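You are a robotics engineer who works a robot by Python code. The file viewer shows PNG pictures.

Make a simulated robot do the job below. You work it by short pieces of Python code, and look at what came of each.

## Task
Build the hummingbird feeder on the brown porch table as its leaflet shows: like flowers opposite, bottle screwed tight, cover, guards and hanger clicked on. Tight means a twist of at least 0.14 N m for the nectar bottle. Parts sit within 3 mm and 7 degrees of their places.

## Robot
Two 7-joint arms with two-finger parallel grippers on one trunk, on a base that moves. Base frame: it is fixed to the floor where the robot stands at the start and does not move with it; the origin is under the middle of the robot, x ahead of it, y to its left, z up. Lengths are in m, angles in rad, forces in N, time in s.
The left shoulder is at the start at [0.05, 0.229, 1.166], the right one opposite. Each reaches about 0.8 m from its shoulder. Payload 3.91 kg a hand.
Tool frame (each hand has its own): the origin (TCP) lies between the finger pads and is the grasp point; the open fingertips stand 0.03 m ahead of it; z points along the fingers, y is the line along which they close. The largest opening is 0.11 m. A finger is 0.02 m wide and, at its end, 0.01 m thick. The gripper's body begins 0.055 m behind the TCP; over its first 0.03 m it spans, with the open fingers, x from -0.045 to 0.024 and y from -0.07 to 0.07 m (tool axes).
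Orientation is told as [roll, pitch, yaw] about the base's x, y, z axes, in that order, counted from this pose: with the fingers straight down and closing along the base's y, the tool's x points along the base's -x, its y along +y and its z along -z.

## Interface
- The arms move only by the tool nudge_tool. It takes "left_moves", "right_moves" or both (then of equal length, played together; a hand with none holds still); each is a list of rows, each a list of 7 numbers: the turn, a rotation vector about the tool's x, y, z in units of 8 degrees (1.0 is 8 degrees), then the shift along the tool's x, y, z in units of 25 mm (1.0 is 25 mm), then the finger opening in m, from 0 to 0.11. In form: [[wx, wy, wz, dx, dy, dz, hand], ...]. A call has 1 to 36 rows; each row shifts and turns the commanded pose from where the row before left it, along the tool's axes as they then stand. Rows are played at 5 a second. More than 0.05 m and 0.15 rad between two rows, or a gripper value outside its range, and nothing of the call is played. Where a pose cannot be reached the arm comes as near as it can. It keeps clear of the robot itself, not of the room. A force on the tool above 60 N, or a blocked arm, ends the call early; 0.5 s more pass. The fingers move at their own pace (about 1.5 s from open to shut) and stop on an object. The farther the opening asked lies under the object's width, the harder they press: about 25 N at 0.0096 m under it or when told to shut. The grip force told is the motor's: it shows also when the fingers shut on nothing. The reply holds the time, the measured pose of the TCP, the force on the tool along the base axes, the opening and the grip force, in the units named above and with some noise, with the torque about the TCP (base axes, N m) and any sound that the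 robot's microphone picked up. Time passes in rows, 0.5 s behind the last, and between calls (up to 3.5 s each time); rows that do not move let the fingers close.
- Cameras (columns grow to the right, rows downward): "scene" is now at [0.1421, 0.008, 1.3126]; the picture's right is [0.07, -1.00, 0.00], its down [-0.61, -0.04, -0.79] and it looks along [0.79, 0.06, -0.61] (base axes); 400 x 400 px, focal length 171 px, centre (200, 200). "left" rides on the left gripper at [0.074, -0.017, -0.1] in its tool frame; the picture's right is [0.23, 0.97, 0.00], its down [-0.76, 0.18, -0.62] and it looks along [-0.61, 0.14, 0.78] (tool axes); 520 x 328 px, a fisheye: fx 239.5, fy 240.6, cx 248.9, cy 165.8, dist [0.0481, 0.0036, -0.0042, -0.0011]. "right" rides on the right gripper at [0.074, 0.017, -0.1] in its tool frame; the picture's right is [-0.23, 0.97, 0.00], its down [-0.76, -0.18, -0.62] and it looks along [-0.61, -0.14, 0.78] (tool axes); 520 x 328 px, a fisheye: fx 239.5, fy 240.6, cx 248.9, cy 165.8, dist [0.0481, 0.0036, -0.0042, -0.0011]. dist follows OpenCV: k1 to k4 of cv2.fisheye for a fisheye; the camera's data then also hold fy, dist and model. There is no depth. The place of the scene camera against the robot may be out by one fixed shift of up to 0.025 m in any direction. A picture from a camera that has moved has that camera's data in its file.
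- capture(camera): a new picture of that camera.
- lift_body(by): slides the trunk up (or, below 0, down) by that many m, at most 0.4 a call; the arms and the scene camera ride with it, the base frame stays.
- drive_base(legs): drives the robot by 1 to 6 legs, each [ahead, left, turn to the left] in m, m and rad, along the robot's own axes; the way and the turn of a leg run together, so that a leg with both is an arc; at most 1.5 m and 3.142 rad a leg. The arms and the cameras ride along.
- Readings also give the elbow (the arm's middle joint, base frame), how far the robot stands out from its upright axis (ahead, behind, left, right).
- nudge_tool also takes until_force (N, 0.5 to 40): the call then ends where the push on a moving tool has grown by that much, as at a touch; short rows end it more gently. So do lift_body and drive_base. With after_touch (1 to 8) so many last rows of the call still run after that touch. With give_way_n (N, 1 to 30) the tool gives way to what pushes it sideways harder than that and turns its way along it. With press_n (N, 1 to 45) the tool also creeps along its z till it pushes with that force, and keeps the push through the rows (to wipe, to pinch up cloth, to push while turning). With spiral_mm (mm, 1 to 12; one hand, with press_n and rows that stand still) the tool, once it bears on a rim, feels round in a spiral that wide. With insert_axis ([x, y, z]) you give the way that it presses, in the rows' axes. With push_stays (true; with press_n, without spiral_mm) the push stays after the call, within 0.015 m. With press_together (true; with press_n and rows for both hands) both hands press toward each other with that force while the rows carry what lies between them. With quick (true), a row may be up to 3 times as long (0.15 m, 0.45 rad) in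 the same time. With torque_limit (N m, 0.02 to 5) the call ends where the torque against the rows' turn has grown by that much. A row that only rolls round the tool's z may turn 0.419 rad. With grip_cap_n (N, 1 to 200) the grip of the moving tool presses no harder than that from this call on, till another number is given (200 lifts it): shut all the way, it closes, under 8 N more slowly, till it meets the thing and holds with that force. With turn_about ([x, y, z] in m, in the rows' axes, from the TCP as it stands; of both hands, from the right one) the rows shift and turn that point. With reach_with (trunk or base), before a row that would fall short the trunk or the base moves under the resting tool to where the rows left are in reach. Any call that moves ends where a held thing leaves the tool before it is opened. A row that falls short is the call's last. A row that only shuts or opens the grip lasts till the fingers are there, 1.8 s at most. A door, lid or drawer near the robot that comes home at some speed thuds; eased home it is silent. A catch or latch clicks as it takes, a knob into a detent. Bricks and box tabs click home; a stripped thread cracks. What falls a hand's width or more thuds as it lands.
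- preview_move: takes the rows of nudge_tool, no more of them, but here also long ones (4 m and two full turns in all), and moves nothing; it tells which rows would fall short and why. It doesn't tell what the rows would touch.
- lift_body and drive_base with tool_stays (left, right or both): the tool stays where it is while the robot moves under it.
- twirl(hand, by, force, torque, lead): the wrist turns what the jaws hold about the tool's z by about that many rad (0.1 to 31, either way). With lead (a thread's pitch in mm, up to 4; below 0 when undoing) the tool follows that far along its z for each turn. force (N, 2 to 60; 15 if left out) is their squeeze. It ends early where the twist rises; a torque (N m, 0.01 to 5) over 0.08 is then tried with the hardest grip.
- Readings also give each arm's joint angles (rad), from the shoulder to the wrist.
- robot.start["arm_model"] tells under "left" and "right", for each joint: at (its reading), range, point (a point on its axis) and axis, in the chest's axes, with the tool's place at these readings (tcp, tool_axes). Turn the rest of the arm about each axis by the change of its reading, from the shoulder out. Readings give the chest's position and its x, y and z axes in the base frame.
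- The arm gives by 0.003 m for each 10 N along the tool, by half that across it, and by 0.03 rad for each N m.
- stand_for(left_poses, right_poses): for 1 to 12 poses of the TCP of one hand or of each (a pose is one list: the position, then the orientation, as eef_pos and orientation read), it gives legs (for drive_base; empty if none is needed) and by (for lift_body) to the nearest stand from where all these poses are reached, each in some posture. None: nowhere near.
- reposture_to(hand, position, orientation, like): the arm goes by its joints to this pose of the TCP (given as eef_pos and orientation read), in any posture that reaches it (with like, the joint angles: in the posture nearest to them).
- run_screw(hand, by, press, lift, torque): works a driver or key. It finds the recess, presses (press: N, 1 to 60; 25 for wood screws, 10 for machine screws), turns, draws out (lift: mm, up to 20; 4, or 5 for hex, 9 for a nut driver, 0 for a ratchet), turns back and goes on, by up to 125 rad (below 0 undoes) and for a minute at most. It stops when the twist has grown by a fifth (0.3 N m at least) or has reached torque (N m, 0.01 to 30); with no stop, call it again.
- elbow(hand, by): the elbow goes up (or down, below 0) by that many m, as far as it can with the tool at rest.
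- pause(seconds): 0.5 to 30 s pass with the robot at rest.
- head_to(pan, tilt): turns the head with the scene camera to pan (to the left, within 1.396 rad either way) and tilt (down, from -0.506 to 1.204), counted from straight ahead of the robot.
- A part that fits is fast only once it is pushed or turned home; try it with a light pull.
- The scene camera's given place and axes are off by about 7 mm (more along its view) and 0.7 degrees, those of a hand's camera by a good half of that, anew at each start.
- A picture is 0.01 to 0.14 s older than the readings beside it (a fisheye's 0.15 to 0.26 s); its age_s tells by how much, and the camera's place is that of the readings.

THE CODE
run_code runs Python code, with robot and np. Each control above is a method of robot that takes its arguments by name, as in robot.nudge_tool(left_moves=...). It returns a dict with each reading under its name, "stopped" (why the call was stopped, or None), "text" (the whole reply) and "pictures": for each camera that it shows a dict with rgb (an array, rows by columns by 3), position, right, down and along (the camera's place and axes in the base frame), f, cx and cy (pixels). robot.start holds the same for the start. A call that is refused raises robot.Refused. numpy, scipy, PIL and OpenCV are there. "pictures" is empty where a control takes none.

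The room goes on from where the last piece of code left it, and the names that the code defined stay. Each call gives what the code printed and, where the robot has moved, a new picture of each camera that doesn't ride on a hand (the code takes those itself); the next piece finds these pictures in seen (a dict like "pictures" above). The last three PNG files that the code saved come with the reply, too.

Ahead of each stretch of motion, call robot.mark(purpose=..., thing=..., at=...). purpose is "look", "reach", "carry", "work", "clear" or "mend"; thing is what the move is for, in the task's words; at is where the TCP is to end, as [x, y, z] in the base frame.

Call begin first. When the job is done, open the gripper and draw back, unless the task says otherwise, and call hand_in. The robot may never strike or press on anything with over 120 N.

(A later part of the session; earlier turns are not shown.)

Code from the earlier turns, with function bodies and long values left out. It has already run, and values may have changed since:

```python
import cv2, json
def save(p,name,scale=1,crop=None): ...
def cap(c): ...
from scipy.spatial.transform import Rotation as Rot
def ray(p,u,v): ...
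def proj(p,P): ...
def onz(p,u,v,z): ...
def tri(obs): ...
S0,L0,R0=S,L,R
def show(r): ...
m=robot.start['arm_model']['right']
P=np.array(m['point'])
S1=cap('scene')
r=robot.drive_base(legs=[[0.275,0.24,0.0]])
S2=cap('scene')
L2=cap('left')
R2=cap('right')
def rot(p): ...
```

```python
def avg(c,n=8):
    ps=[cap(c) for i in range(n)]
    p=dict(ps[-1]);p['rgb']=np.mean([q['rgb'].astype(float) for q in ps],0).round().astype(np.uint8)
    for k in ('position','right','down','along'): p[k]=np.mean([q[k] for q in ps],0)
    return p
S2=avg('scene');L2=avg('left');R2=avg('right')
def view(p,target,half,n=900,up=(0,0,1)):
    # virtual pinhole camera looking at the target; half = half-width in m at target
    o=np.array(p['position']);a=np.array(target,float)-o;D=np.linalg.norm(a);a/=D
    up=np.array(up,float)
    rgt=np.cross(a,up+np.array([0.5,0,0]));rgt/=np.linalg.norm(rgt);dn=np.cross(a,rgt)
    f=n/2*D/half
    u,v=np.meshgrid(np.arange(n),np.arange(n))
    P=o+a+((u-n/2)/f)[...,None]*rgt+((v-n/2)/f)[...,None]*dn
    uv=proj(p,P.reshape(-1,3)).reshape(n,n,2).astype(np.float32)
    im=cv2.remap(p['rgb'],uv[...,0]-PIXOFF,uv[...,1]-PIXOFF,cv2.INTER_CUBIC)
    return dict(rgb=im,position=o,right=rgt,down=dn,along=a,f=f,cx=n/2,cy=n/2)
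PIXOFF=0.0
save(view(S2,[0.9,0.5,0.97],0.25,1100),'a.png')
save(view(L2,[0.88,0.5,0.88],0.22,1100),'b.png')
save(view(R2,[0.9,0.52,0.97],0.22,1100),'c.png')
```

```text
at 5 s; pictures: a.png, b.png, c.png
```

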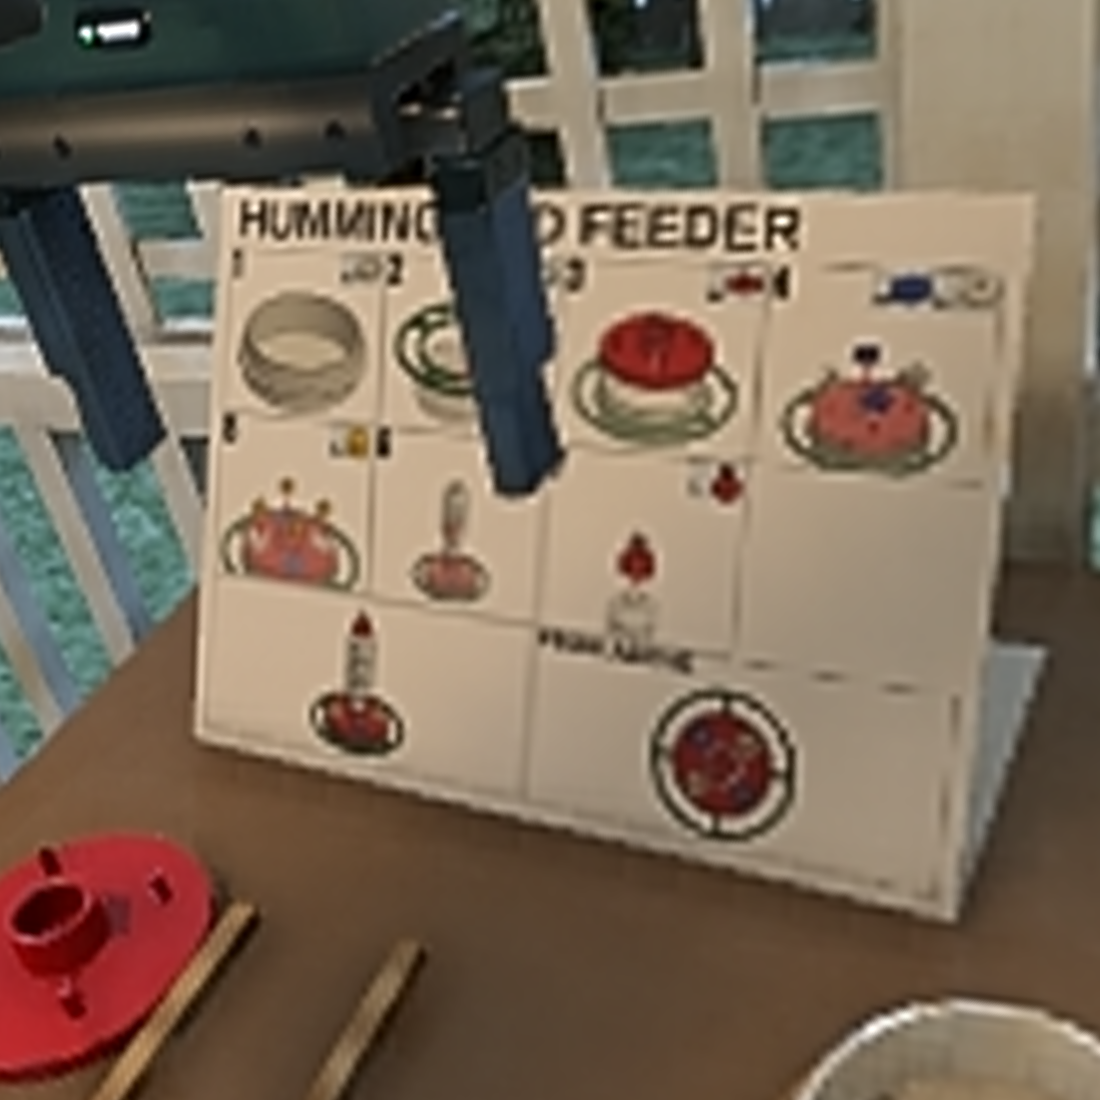

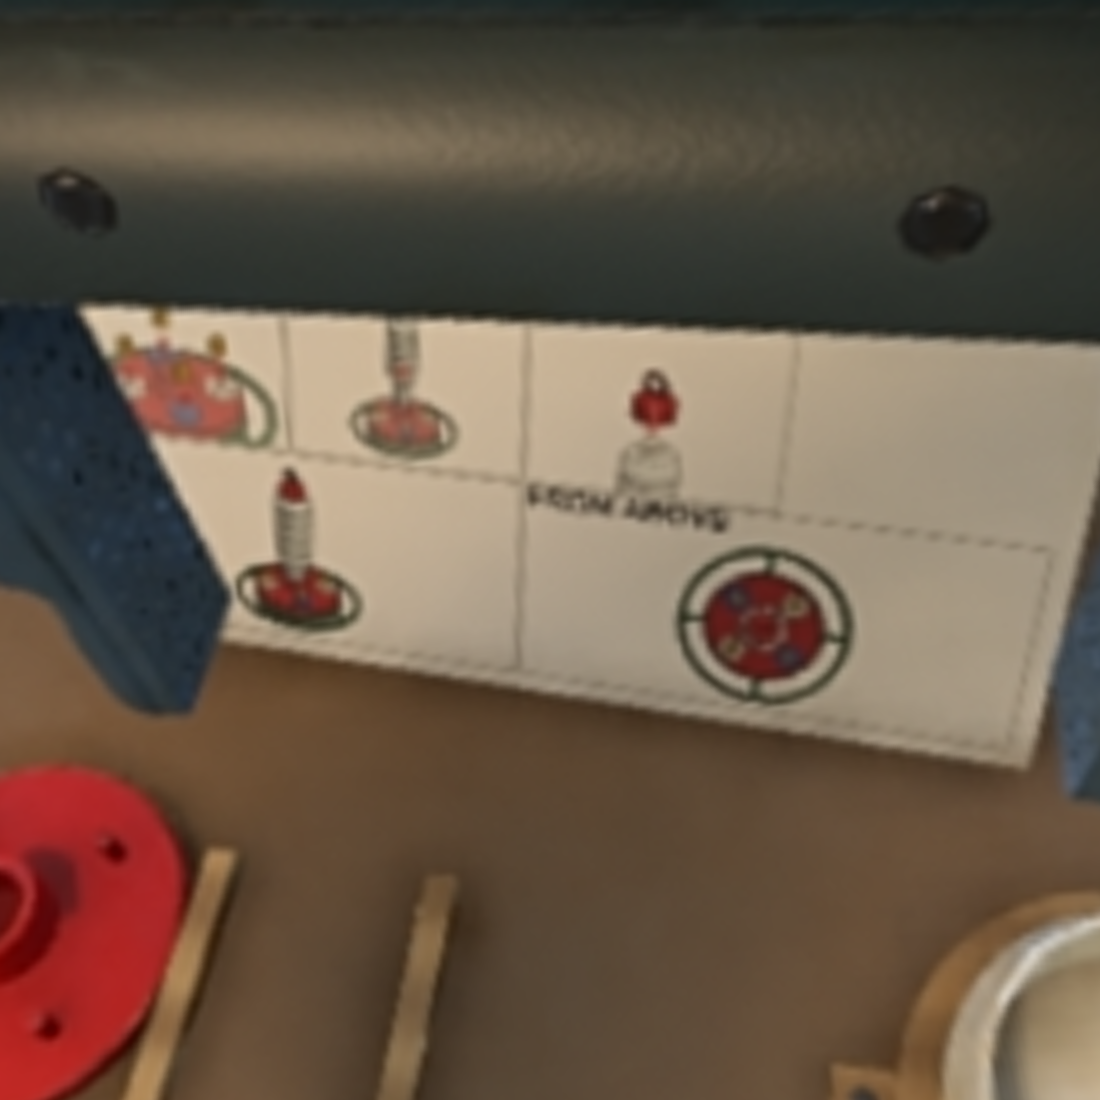

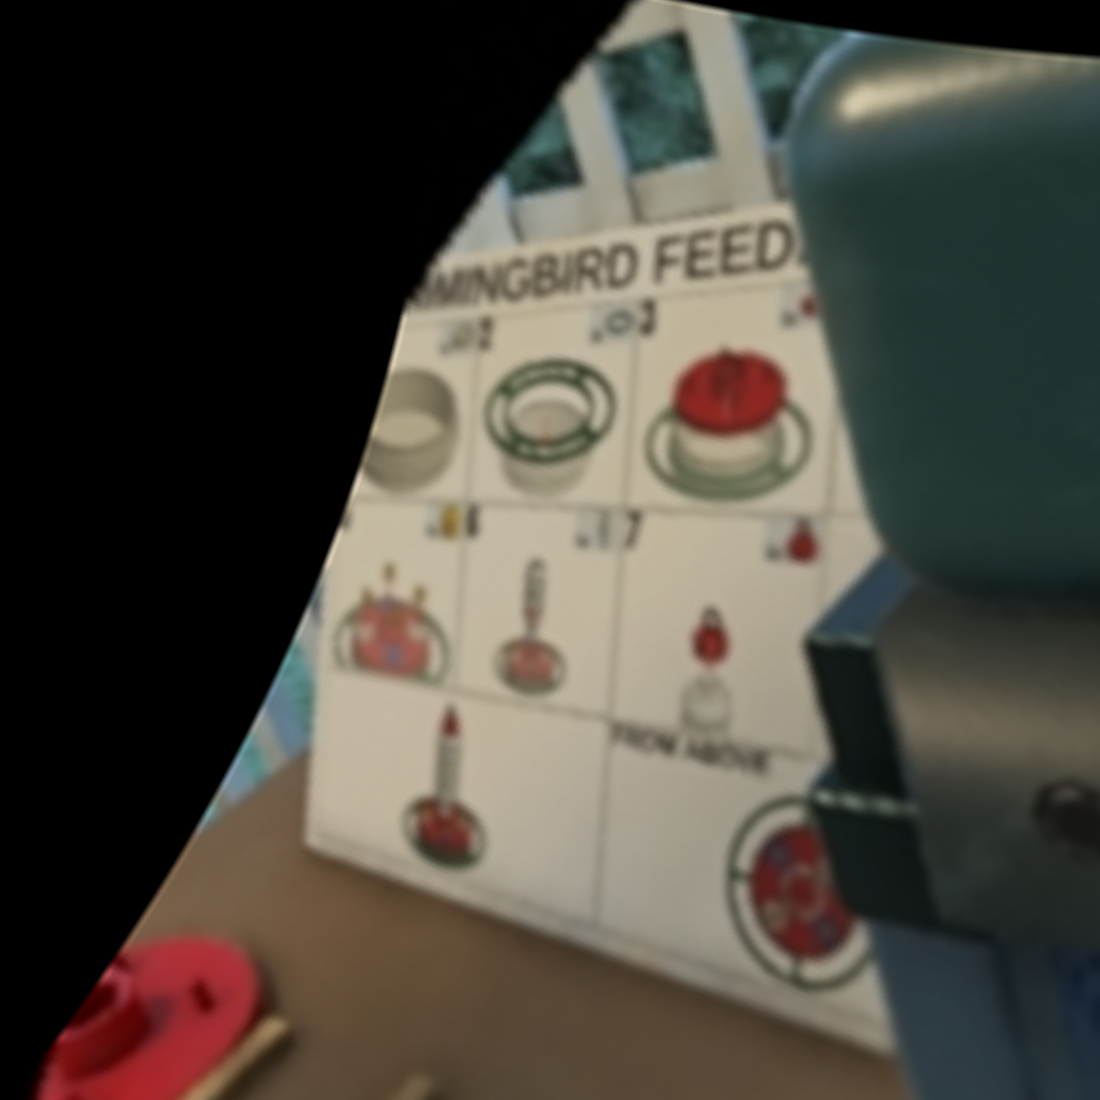

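```python
def multi(ps,target,half,name,n=600):
    vs=[view(p,target,half,n) for p in ps]
    save(np.hstack([v['rgb'] for v in vs]),name);return vs
vb=multi([S2,L2,R2],[0.69,0.275,0.84],0.12,'a.png')
vb0=multi([S0,L0,R0],[0.69,0.275,0.84],0.12,'b.png')
vr=multi([S1,L2,R2],[0.97,0.05,0.825],0.14,'c.png')
```

```text
at 5 s; pictures: a.png, b.png, c.png
```

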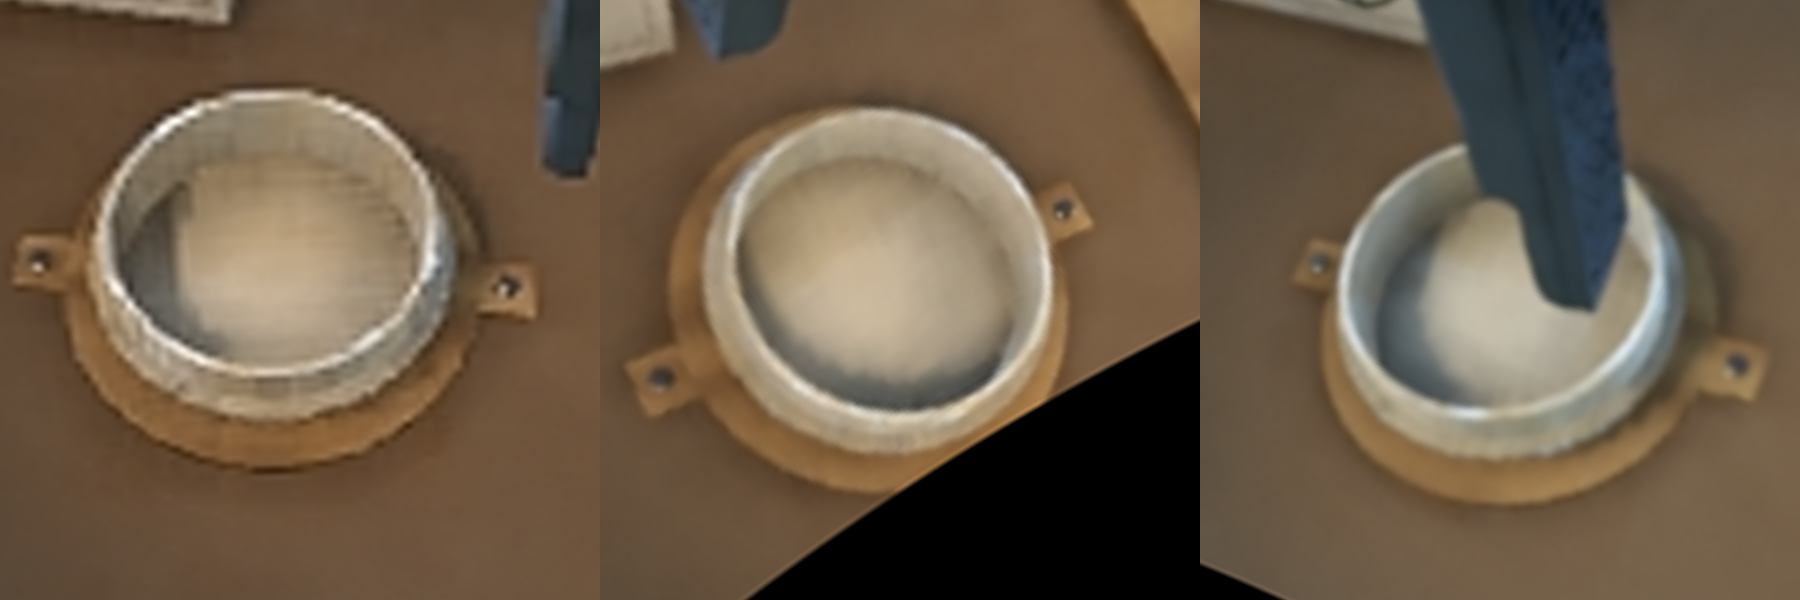

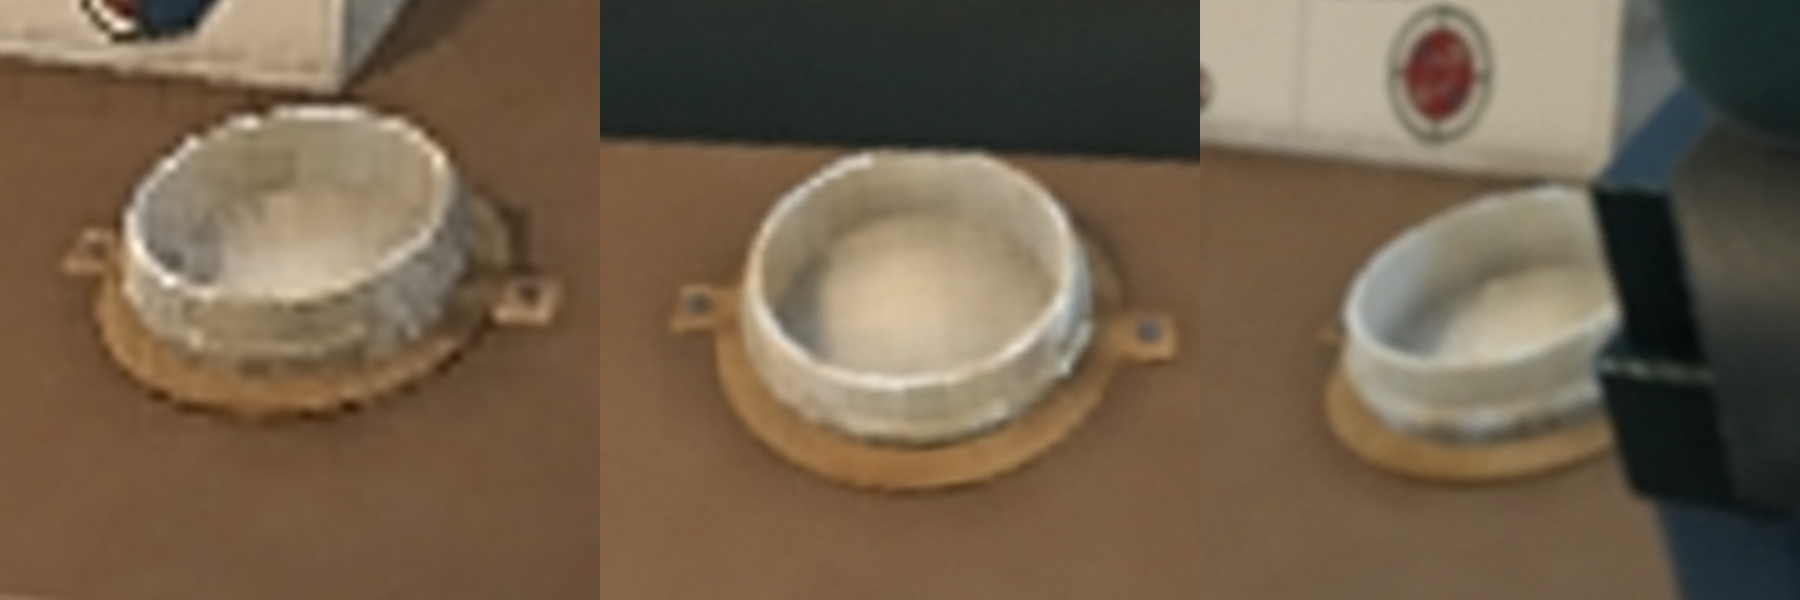

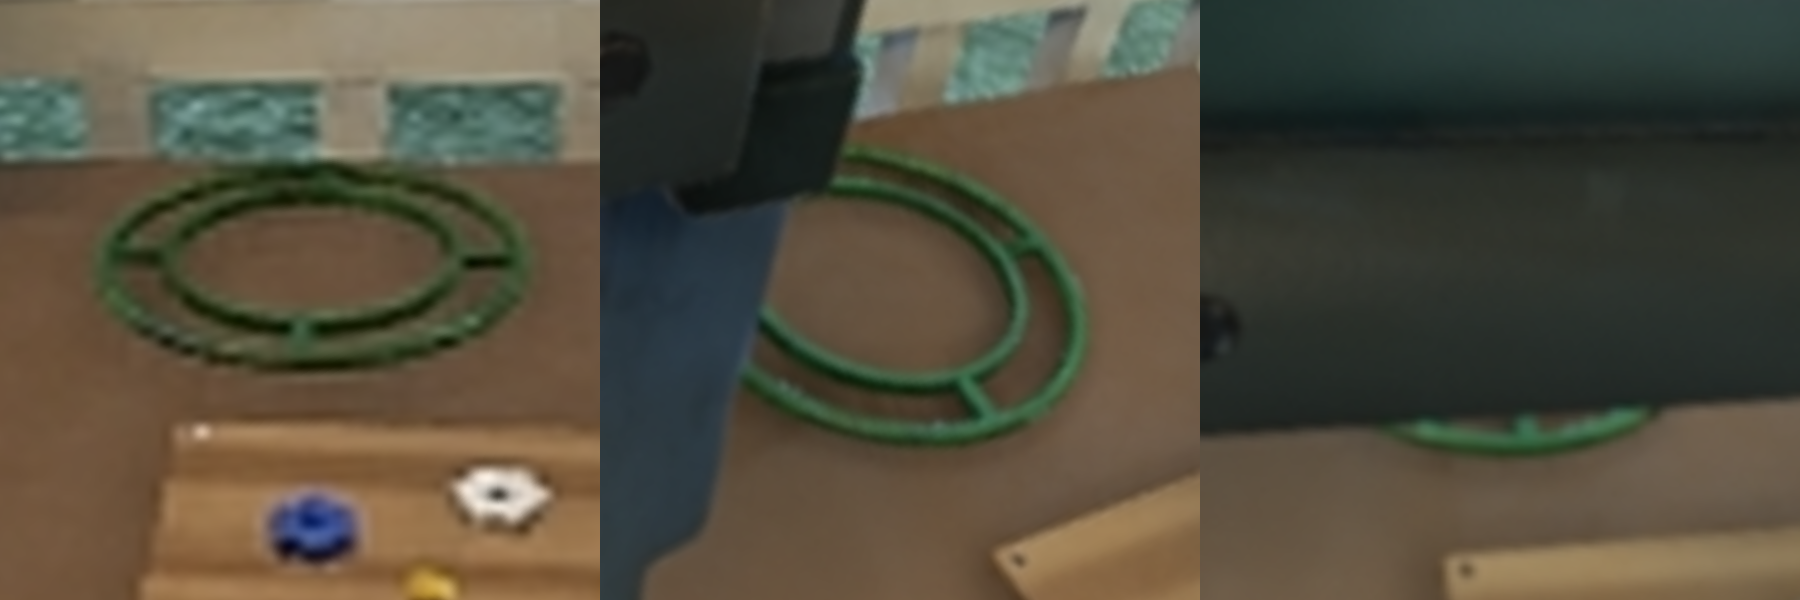

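```python
PICS={'S0':S0,'S1':S1,'S2':S2,'L0':L0,'L2':L2,'R0':R0,'R2':R2}
def v2p(v,p,u,w):
    o,d=ray(v,u,w);return proj(p,o+d)[0]
def r2(u,v): return (519-(u-0.5)/2,327-(v-0.5)/2)   # from rotated x2 picture
def s3(u,v): return ((u-1)/3,(v-1)/3)
def n2(u,v): return ((u-0.5)/2,(v-0.5)/2)
OBS={}
for pn,v,(a,b) in [('S2',vb[0],((40,262),(507,287))),('L2',vb[1],((62,378),(463,209))),('R2',vb[2],((119,263),(537,365))),('S0',vb0[0],((95,248),(527,295))),('L0',vb0[1],((98,304),(550,330)))]:
    OBS[pn,'hsL']=v2p(v,PICS[pn],*a);OBS[pn,'hsR']=v2p(v,PICS[pn],*b)
raw={('S2','bFL'):s3(754,740),('S2','bNL'):s3(803,989),('S2','B1'):s3(818,795),('S2','W1'):s3(881,783),('S2','W2'):s3(837,871),('S2','B2'):s3(854,942),
('R2','bFL'):r2(542,314),('R2','bNL'):r2(620,574),('R2','B1'):r2(620,361),('R2','W1'):r2(682,327),('R2','W2'):r2(646,442),('R2','B2'):r2(669,510),
('L2','bFL'):r2(891,475),('L2','B1'):r2(938,540),('L2','W1'):r2(980,523),('L2','W2'):r2(941,613),
('L0','bNL'):n2(348,234),('L0','B1'):n2(301,349),('L0','W2'):n2(303,300),('L0','bNR'):n2(122,199),
('R0','bNR'):n2(461,370),('R0','B2'):n2(696,360),
('S1','bFL'):s3(583,389),('S1','bNL'):s3(559,500),('S1','B1'):s3(612,415),('S1','W1'):s3(662,409),('S1','W2'):s3(605,451),('S1','B2'):s3(599,481),('S1','bNR'):s3(793,517)}
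OBS.update({k:np.array(v) for k,v in raw.items()})
def patches(keys,name,h=8,sc=10):
    tiles=[]
    for k in keys:
        u,v=OBS[k];im=PICS[k[0]]['rgb']
        M=np.array([[1/sc,0,u-h],[0,1/sc,v-h]])
        t=cv2.warpAffine(im,M,(2*h*sc,2*h*sc),flags=cv2.INTER_CUBIC|cv2.WARP_INVERSE_MAP)
        cv2.drawMarker(t,(h*sc,h*sc),(0,255,0),cv2.MARKER_CROSS,10,1);cv2.putText(t,k[0]+' '+k[1],(2,12),0,0.45,(0,255,255),1)
        tiles.append(t)
    while len(tiles)%8: tiles.append(tiles[0]*0)
    save(np.vstack([np.hstack(tiles[i:i+8]) for i in range(0,len(tiles),8)]),name)
patches(list(OBS),'a.png')
```

```text
at 5 s; pictures: a.png
```

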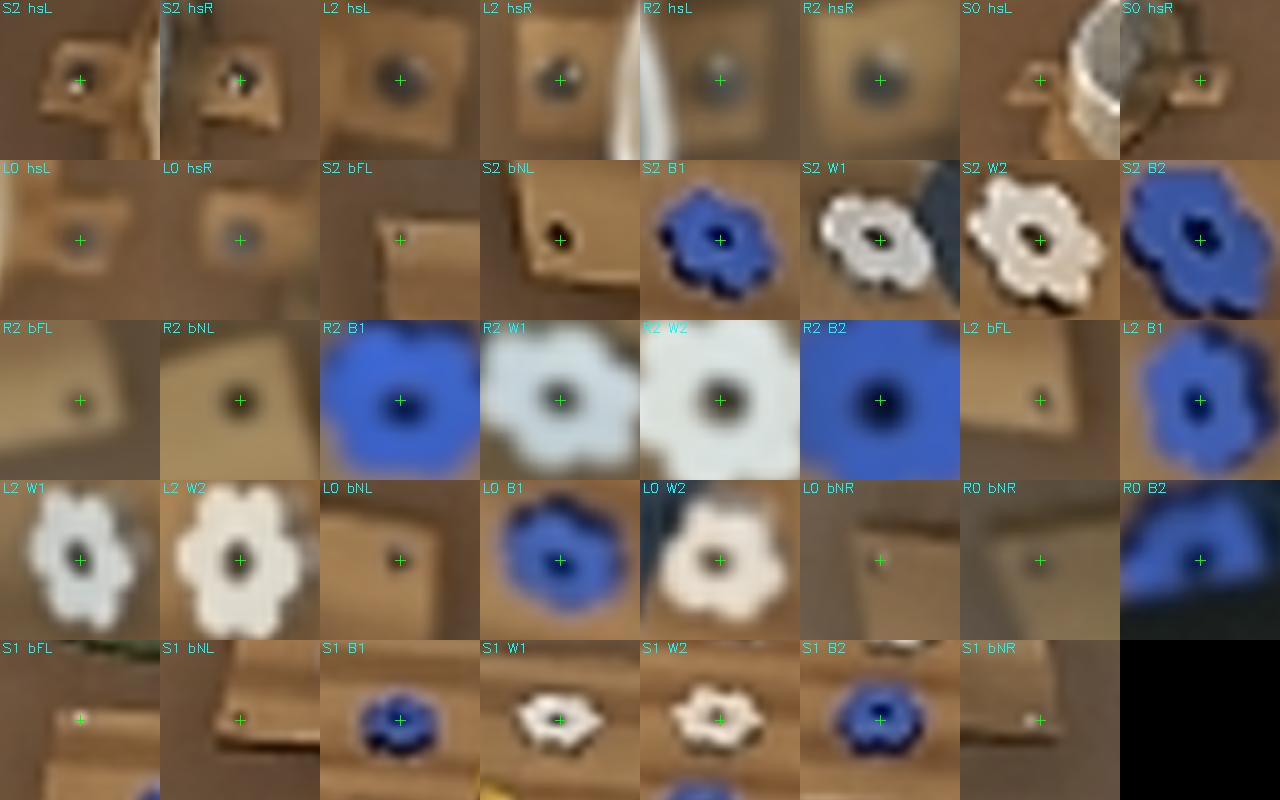

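```python
from scipy.optimize import least_squares
for k,d in {('S2','B2'):(0.2,-0.5),('S2','B1'):(0,-0.3),('S2','bNL'):(-0.2,-0.3),('S2','W2'):(-0.3,0),('R2','B1'):(0.4,0.6),('R2','B2'):(0.2,0.4),('R2','W2'):(0.2,0.2),('R2','bFL'):(0.1,0.4),('L2','B1'):(0,0.3),('L0','B1'):(0.1,0.4),('L0','W2'):(-0.4,0),('L0','bNR'):(-0.2,0.2),('S1','B2'):(0,-0.6),('S1','B1'):(0,-0.3),('S1','bNR'):(-0.4,0),('R0','bNR'):(0,0.2)}.items():
    OBS[k]=OBS[k]+np.array(d)
CAL={c:np.zeros(6) for c in 'SLR'};PC={}
def apply(p,c,e=None):
    Rm=np.stack([p['right'],p['down'],p['along']],1);U,_,Vt=np.linalg.svd(Rm);Rm=U@Vt
    q=dict(p);pos=p['position']+Rm@c[3:];Rm=Rm@Rot.from_rotvec(c[:3]).as_matrix()
    if e is not None:
        Rm=Rot.from_rotvec(e[:3]).as_matrix()@Rm;pos=pos+e[3:]
    q['position']=pos;q['right'],q['down'],q['along']=Rm.T;return q
def C(n): return apply(PICS[n],CAL[n[0]],PC.get(n))
PTS={}
def BA(extra=None,verbose=True):
    pn=sorted({k[0] for k in OBS});xn=sorted({k[1] for k in OBS})
    xn=[x for x in xn if sum(k[1]==x for k in OBS)>=2]
    for x in xn:
        if x not in PTS: PTS[x]=tri([(C(k[0]),*OBS[k]) for k in OBS if k[1]==x])[0]
    keys=[k for k in OBS if k[1] in xn]
    x0=np.concatenate([CAL[c] for c in 'SLR']+[PC.get(n,np.zeros(6)) for n in pn]+[PTS[x] for x in xn])
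    def un(x):
        cal={c:x[6*i:6*i+6] for i,c in enumerate('SLR')};pc={n:x[18+6*i:24+6*i] for i,n in enumerate(pn)}
        o=18+6*len(pn);return cal,pc,{n:x[o+3*i:o+3*i+3] for i,n in enumerate(xn)}
    def f(x):
        cal,pc,pt=un(x);cs={n:apply(PICS[n],cal[n[0]],pc[n]) for n in pn};r=[]
        for k in keys: r.append((proj(cs[k[0]],pt[k[1]])[0]-OBS[k])/0.35)
        r.append(cal['S']/np.array([.01]*3+[.015]*3))
        for c in 'LR': r.append(cal[c]/np.array([.006]*3+[.003]*3))
        for n in pn: r.append(pc[n]/np.array([.0015]*3+[.001]*3))
        if extra: r.append(extra(cal,pc,pt))
        return np.concatenate(r)
    s=least_squares(f,x0,x_scale=0.001,loss='soft_l1',f_scale=2)
    cal,pc,pt=un(s.x);CAL.update(cal);PC.update(pc);PTS.update(pt)
    sd=np.sqrt(np.diag(np.linalg.inv(s.jac.T@s.jac)));sc,_,sp=un(sd)
    if verbose:
        res=s.fun[:2*len(keys)].reshape(-1,2)*.35
        print('rms px',np.sqrt((res**2).mean()),[(k,r.round(1)) for k,r in zip(keys,res) if np.abs(r).max()>0.9])
        for c in 'SLR': print(c,CAL[c],sc[c])
        for x in xn: print(x,PTS[x],sp[x])
BA()
```

```text
rms px 0.1253558756871312 []
S [ 0.0003 -0.0057 -0.0208  0.008   0.0184  0.0094] [0.0054 0.0048 0.0037 0.0037 0.004  0.0025]
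L [-0.0017  0.0074  0.0049  0.0006 -0.001  -0.0011] [0.0043 0.0045 0.0032 0.0024 0.0026 0.0023]
R [-0.0042 -0.0004  0.0013  0.0004  0.0015  0.0004] [0.0052 0.0046 0.0031 0.0025 0.0026 0.0022]
B1 [0.7496 0.0367 0.8271] [0.003  0.0031 0.0034]
B2 [0.6135 0.042  0.827 ] [0.0028 0.0029 0.0032]
W1 [ 0.7707 -0.034   0.8268] [0.0032 0.0033 0.0037]
W2 [0.6706 0.0404 0.8266] [0.0029 0.003  0.0032]
bFL [0.8239 0.0879 0.8181] [0.0033 0.0031 0.0037]
bNL [0.579  0.0896 0.819 ] [0.0028 0.0029 0.0032]
bNR [ 0.5783 -0.196   0.8185] [0.0036 0.0032 0.0041]
hsL [0.7028 0.3734 0.8134] [0.0029 0.0029 0.0033]
hsR [0.7021 0.1811 0.8148] [0.0029 0.0029 0.0031]
at 5 s; pictures: none, as the robot has not moved
```

```python
def top(p,c,half,n=600,grid=0.01,draw=True):
    # top-down rectified view on plane z=c[2]; up = +x, left = +y
    s=2*half/n
    u,v=np.meshgrid(np.arange(n),np.arange(n))
    P=np.stack([c[0]-(v-n/2)*s,c[1]-(u-n/2)*s,np.full(u.shape,c[2])],-1)
    uv=proj(p,P.reshape(-1,3)).reshape(n,n,2).astype(np.float32)
    im=cv2.remap(p['rgb'],uv[...,0],uv[...,1],cv2.INTER_CUBIC)
    if draw: cv2.drawMarker(im,(n//2,n//2),(0,255,255),cv2.MARKER_CROSS,14,1)
    return im
def tops(ps,c,half,name,n=600): save(np.hstack([top(p,c,half,n) for p in ps]),name)
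def circ(c,r,n=90,Rm=None):
    a=np.linspace(0,2*np.pi,n);P=np.stack([r*np.cos(a),r*np.sin(a),0*a],-1)
    if Rm is not None: P=P@Rm.T
    return np.array(c)+P
def drawc(v,P,col=(0,255,0)):
    for u,w in proj(v,P): cv2.circle(v['rgb'],(int(round(u)),int(round(w))),1,col,-1)
def fitcirc(obs,x0):
    # obs: list of (pic,[pixels])
    def f(x):
        return [np.linalg.norm(onz(p,u,v,x[2])[:2]-x[:2])-x[3] for p,l in obs for u,v in l]
    s=least_squares(f,x0,x_scale=.001);return s.x,np.std(s.fun)
rim=[(C('S2'),[v2p(vb[0],S2,*q) for q in [(275,95),(170,132),(104,235),(135,315),(260,374),(380,337),(432,245),(390,140)]]),
(C('L2'),[v2p(vb[1],L2,u-600,v) for u,v in [(875,114),(775,152),(734,240),(775,355),(900,415),(1010,365),(1049,265),(1000,160)]]),
(C('R2'),[v2p(vb[2],R2,u-1200,v) for u,v in [(1450,155),(1380,205),(1344,290),(1380,380),(1480,414),(1590,375),(1657,270)]]),
(C('L0'),[v2p(vb0[1],L0,u-600,v) for u,v in [(850,163),(785,205),(755,270),(790,350),(900,383),(1020,345),(1070,265),(1040,195)]])]
print(fitcirc(rim,[0.7,0.277,0.86,0.06]))
tops([C('S1'),C('S0'),C('L2')],[0.99,0.045,0.814],0.12,'a.png')
tops([C('S2'),C('L2'),C('R2')],[0.745,0.70,0.822],0.09,'b.png')
```

```text
(array([0.702 , 0.2771, 0.851 , 0.0629]), np.float64(0.000960257748497138))
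at 5 s; pictures: a.png, b.png
```

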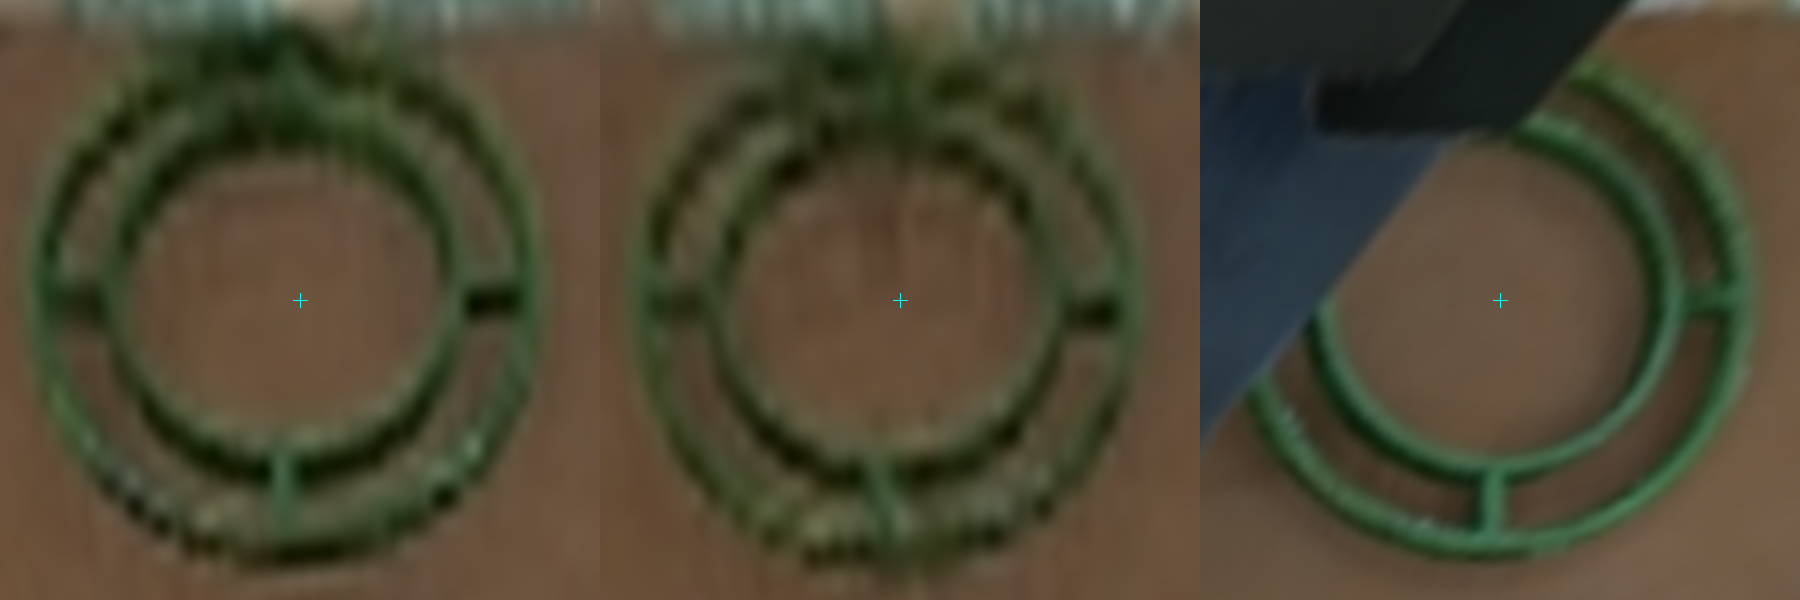

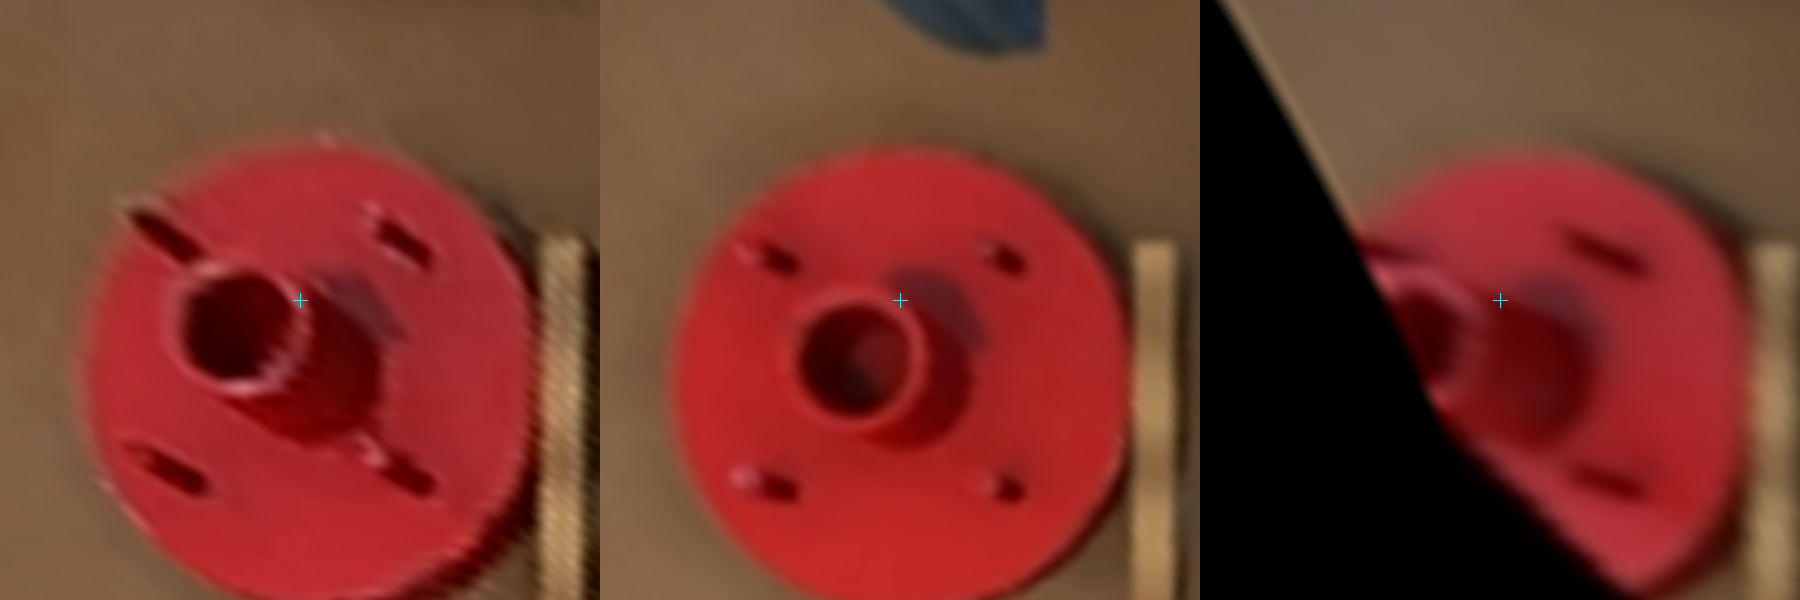

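```python
R00=np.diag([-1.,1,-1])
def Rof(rpy): return Rot.from_euler('xyz',rpy).as_matrix()@R00
def rpyof(Rm): return Rot.from_matrix(Rm@R00).as_euler('xyz')
def Ry(deg): return Rof([0,0,np.radians(deg)])
ST=robot.capture(camera='scene')
print([k for k in ST])
CMD={h:[np.array(ST[h+'_eef_pos'],float),Rof(ST[h+'_orientation']),0.11] for h in ('left','right')} if 'left_eef_pos' in ST else {h:[np.array(r[h+'_eef_pos'],float),Rof(r[h+'_orientation']),0.11] for h in ('left','right')}
print(CMD)
def path(start,wps,v=0.04,w=0.13,blend=0.04,nmin=2,n=None):
    # wps: list of (p,R or None,opening or None); returns list of (p,R,g) per row, with rounded corners and eased ends
    P=[np.array(start[0],float)];Rs=[start[1]];G=[start[2]]
    for p,Rm,g in wps:
        P.append(np.array(p,float));Rs.append(Rs[-1] if Rm is None else Rm);G.append(G[-1] if g is None else g)
    rv=[np.zeros(3)]
    for i in range(1,len(P)): rv.append(rv[-1]+Rot.from_matrix(Rs[i]@Rs[i-1].T).as_rotvec())
    rv=[x if np.linalg.norm(x)>3.0 else Rot.from_matrix(Rs[i]@Rs[0].T).as_rotvec() for i,x in enumerate(rv)]
    X=[np.concatenate([P[i],rv[i],[G[i]]]) for i in range(len(P))]
    D=[X[0]]
    for i in range(1,len(X)-1):
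        la=max(np.linalg.norm(P[i]-P[i-1]),1e-6);lb=max(np.linalg.norm(P[i+1]-P[i]),1e-6)
        a=X[i]+(X[i-1]-X[i])*min(.5,blend/la);b=X[i]+(X[i+1]-X[i])*min(.5,blend/lb)
        for t in np.linspace(0,1,15): D.append((1-t)**2*a+2*t*(1-t)*X[i]+t*t*b)
    D.append(X[-1]);D=np.array(D);d=np.diff(D,axis=0)
    c=np.maximum(np.maximum(np.linalg.norm(d[:,:3],axis=1)/v,np.linalg.norm(d[:,3:6],axis=1)/w),1e-9);s=np.concatenate([[0],np.cumsum(c)])
    if n is None: n=max(nmin,int(np.ceil(s[-1]+2.0)))
    wt=np.array([min(1,(i+1)/3,(n-i)/3) for i in range(n)]);ss=np.cumsum(wt)/wt.sum()*s[-1]
    out=[]
    for t in ss:
        x=np.array([np.interp(t,s,D[:,j]) for j in range(7)]);out.append((x[:3],Rot.from_rotvec(x[3:6]).as_matrix()@Rs[0],float(x[6])))
    return out
def rows_of(start,poses):
    p,Rm=start[0],start[1];rows=[]
    for q,Q,g in poses:
        rows.append([float(a) for a in list(Rot.from_matrix(Rm.T@Q).as_rotvec()/np.radians(8))+list(Rm.T@(q-p)/0.025)+[min(0.11,max(0,g))]]);p,Rm=q,Q
    return rows
LOG=[]
def brief(r,h):
    print(h,'t',r['t'],'pos',np.array(r[h+'_eef_pos']),'cmd',CMD[h][0],'rpy',np.degrees(r[h+'_orientation']).round(2),'F',r[h+'_ft_force'],'T',r[h+'_torque'],'w',r[h+'_gripper_width'],'gf',r[h+'_gripper_force'],'stopped',r['stopped'])
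    known=('t:','left_','right_','trunk travel','robot x','stands out','chest ','head pan')
    for l in r['text'].split('\n'):
        if l.strip() and not l.startswith(known): print('   >',l)
    LOG.append((h,{k:v for k,v in r.items() if k!='pictures'},[np.copy(c) for c in CMD[h]]))
def play(h,poses,**kw):
    global ST
    rows=rows_of(CMD[h],poses)
    r=robot.nudge_tool(**{h+'_moves':rows},**kw);ST=r
    if r['stopped'] or any(k in kw for k in ('press_n','give_way_n')): CMD[h]=[np.array(r[h+'_eef_pos'],float),Rof(r[h+'_orientation']),poses[-1][2]]
    else: CMD[h]=list(poses[-1])
    brief(r,h);return r
def go(h,wps,v=0.04,w=0.13,blend=0.04,hold=0,n=None,**kw):
    ps=path(CMD[h],wps,v,w,blend,n=n);ps+= [ps[-1]]*hold
    return play(h,ps,**kw)
def prev(h,wps,**kw):
    ps=path(CMD[h],wps,**kw);r=robot.preview_move(**{h+'_moves':rows_of(CMD[h],ps)});print(len(ps),'rows:',r['text']);return r
RC=np.array([0.991,0.049]);az=np.radians(200)
gp=RC+0.099*np.array([np.cos(az),np.sin(az)]);print(gp)
r=prev('right',[([gp[0],gp[1],0.92],Ry(-70),0.02),([gp[0],gp[1],0.84],None,None)])
```

```text
['stopped', 'text', 'taken', 'pictures']
{'left': [array([0.6767, 0.4463, 1.164 ]), array([[-1.   ,  0.   ,  0.001],
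       [ 0.   ,  1.   , -0.003],
       [-0.001, -0.003, -1.   ]]), 0.11], 'right': [array([0.6124, 0.1369, 1.0697]), array([[-1.   ,  0.001,  0.001],
       [ 0.001,  1.   , -0.   ],
       [-0.001, -0.   , -1.   ]]), 0.11]}
[0.898  0.0151]
14 rows: every row is in reach
at 5 s; pictures: scene
```

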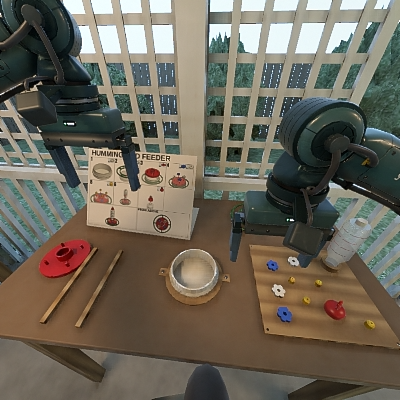

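```python
print('bottle top',tri([(C('S2'),*s3(1085,663)),(C('S0'),*s3(750,488)),(C('S1'),*s3(776,271))]))
robot.mark(purpose="reach",thing="green perch ring",at=[float(gp[0]),float(gp[1]),0.841])
r=go('right',[([0.84,0.04,1.0],Ry(-58),0.03),([gp[0],gp[1],0.95],Ry(-70),0.02),([gp[0],gp[1],0.885],None,None)])
print(r['right_joint angles'],r['right_elbow'],r['chest position'])
def snap(name,n=4):
    c={'S':'scene','L':'left','R':'right'}[name[0]];p=avg(c,n)
    for h in ('left','right'):
        p[h+'_pose']=(np.array(ST[h+'_eef_pos'],float),Rof(ST[h+'_orientation']));p[h+'_w']=ST[h+'_gripper_width'];p[h+'_cmd']=[np.copy(x) for x in CMD[h]]
    PICS[name]=p;return p
snap('R3');snap('S3');snap('L3')
save(rot(PICS['R3']),'r.png',2)
tops([C('R3'),C('S3'),C('L3')],[0.991,0.049,0.814],0.13,'a.png')
```

```text
bottle top (array([ 0.7699, -0.1423,  1.0091]), [0.0008, 0.0015, 0.0023])
right t 8.6 pos [0.8956 0.0164 0.8837] cmd [0.898  0.0151 0.885 ] rpy [  0.     0.29 -69.9 ] F [-0.3, -1.2, 0.0] T [0.02, 0.01, 0.02] w 0.0197 gf 0.0 stopped None
   > right joints allow a turn about the tool's z of: [4.538, -1.396]
[1.37, 0.372, -1.457, 0.778, -1.726, 1.466, -1.52] [0.6149, -0.0827, 1.1072] [0.2745, 0.2412, 1.165]
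at 9 s; pictures: scene, r.png, a.png
```

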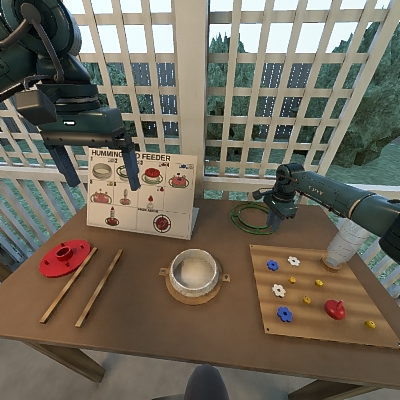

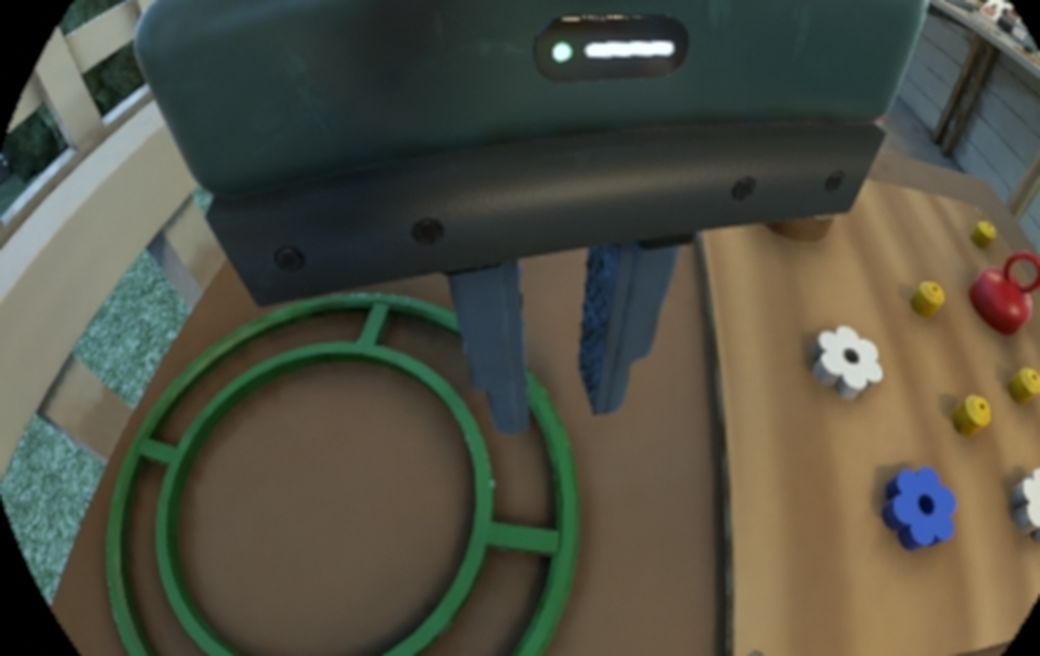

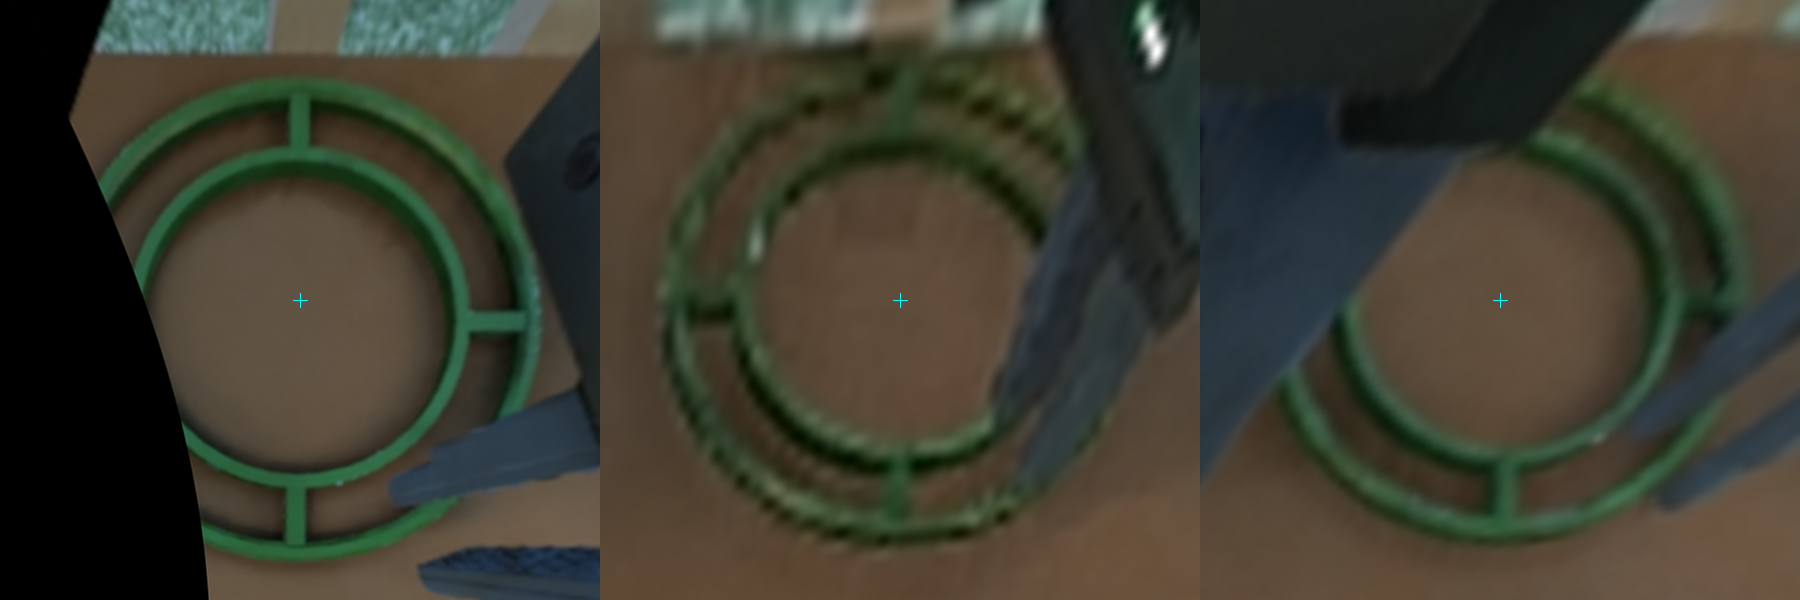

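```python
def t2p(name,c,half,u,v,n=600):
    s=2*half/n;return proj(C(name),[c[0]-(v-n/2)*s,c[1]-(u-n/2)*s,c[2]])[0]
c=[0.991,0.049,0.814]
for k,(u,v) in {('R3','spF'):(300,122),('R3','spR'):(496,321),('R3','spN'):(296,516),('L3','spR'):(505,305),('L3','spN'):(305,492),('S3','spN'):(300,487),('S3','spF'):(303,108)}.items():
    OBS[k]=t2p(k[0],c,0.13,u,v)
OBS['R3','W1']=np.array(r2(852,355));OBS['R3','B1']=np.array(r2(927,504))
for k,uv in {('R3','G1'):r2(980,404),('R3','G2'):r2(935,290),('R3','G3'):r2(1031,377),('R3','G4'):r2(988,228),
 ('R2','G1'):r2(686,389),('R2','G2'):r2(759,371),('R2','G3'):r2(731,438),('R2','G4'):r2(871,439),
 ('S3','B1'):s3(818,794),('S3','W1'):s3(881,783),('S3','W2'):s3(836,871),('S3','B2'):s3(854,941),('S3','hsL'):OBS['S2','hsL'],('S3','hsR'):OBS['S2','hsR'],
 ('L3','hsL'):OBS['L2','hsL'],('L3','hsR'):OBS['L2','hsR'],('L3','B1'):OBS['L2','B1'],('L3','W2'):OBS['L2','W2'],('L3','W1'):OBS['L2','W1'],
 ('L2','G1'):r2(975,579),('L2','G2'):r2(1017,579),('L0','G4'):n2(148,232)}.items(): OBS[k]=np.array(uv)
patches([k for k in OBS if k[0][1]=='3' or k[1][0]=='G'],'a.png')
BA()
def toolcam(h,cal=None):
    p=dict(PICS[h[0].upper()+'0']);Rt=Rof(robot.start[h+'_orientation'])
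    for k in ('right','down','along'): p[k]=Rt.T@p[k]
    p['position']=Rt.T@(p['position']-robot.start[h+'_eef_pos']);return p
for n in ('R3','L3'):
    h={'R':'right','L':'left'}[n[0]];p=PICS[n];pp,Rt=p[h+'_pose']
    print(n,Rt.T@(p['position']-pp),[Rt.T@p[k] for k in ('right','down','along')])
    q=toolcam(h);print(q['position'],[q[k] for k in ('right','down','along')])
save(rot(PICS['R3']),'b.png',8,(215,110,355,230))
```

```text
rms px 0.16692593318993054 []
S [ 0.001  -0.0068 -0.0214  0.0035  0.0188  0.0082] [0.0045 0.0041 0.0032 0.0031 0.0034 0.0021]
L [-0.001   0.0087  0.0053  0.0044 -0.0009 -0.0026] [0.0038 0.0039 0.0029 0.0024 0.0023 0.0022]
R [-0.0093  0.0034  0.0031  0.0039 -0.0022 -0.0014] [0.0043 0.0037 0.0028 0.0019 0.0021 0.0021]
B1 [0.7464 0.0423 0.83  ] [0.0016 0.0015 0.0028]
B2 [0.6111 0.0477 0.8294] [0.0016 0.0017 0.0031]
G1 [ 0.7013 -0.0016  0.8356] [0.0016 0.0015 0.0029]
G2 [ 0.6993 -0.0718  0.8366] [0.0016 0.0015 0.003 ]
G3 [ 0.6491 -0.0198  0.8352] [0.0016 0.0015 0.003 ]
G4 [ 0.6065 -0.1457  0.836 ] [0.0016 0.0016 0.0031]
W1 [ 0.7665 -0.0269  0.8308] [0.0016 0.0015 0.0029]
W2 [0.6676 0.0463 0.8296] [0.0016 0.0016 0.0029]
bFL [0.8202 0.0935 0.821 ] [0.002  0.0018 0.0033]
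bNL [0.5768 0.095  0.8213] [0.0017 0.0017 0.0031]
bNR [ 0.5764 -0.1897  0.8205] [0.0025 0.0021 0.0038]
hsL [0.7003 0.3778 0.8154] [0.0019 0.002  0.0031]
hsR [0.6993 0.1861 0.8172] [0.0017 0.0018 0.0029]
spF [1.0679 0.0539 0.8186] [0.0133 0.0033 0.0125]
spN [0.9015 0.0561 0.821 ] [0.0017 0.0016 0.0036]
spR [ 0.9841 -0.0293  0.8183] [0.0049 0.0058 0.0087]
R3 [ 0.0748  0.0167 -0.1017] [array([-0.2268,  0.974 , -0.    ]), array([-0.7613, -0.1774, -0.6236]), array([-0.6075, -0.1414,  0.7817])]
[ 0.0766  0.0188 -0.0993] [array([-0.2272,  0.9739, -0.0015]), array([-0.7628, -0.1789, -0.6213]), array([-0.6054, -0.1401,  0.7835])]
L3 [ 0.074  -0.0157 -0.1002] [array([ 0.2261,  0.9741, -0.0017]), array([-0.7619,  0.1757, -0.6234]), array([-0.6068,  0.1422,  0.782 ])]
[ 0.072  -0.0178 -0.0986] [array([ 0.2259,  0.9742, -0.0018]), array([-0.7622,  0.1754, -0.6232]), array([-0.6067,  0.1421,  0.7821])]
at 9 s; pictures: a.png, b.png
```

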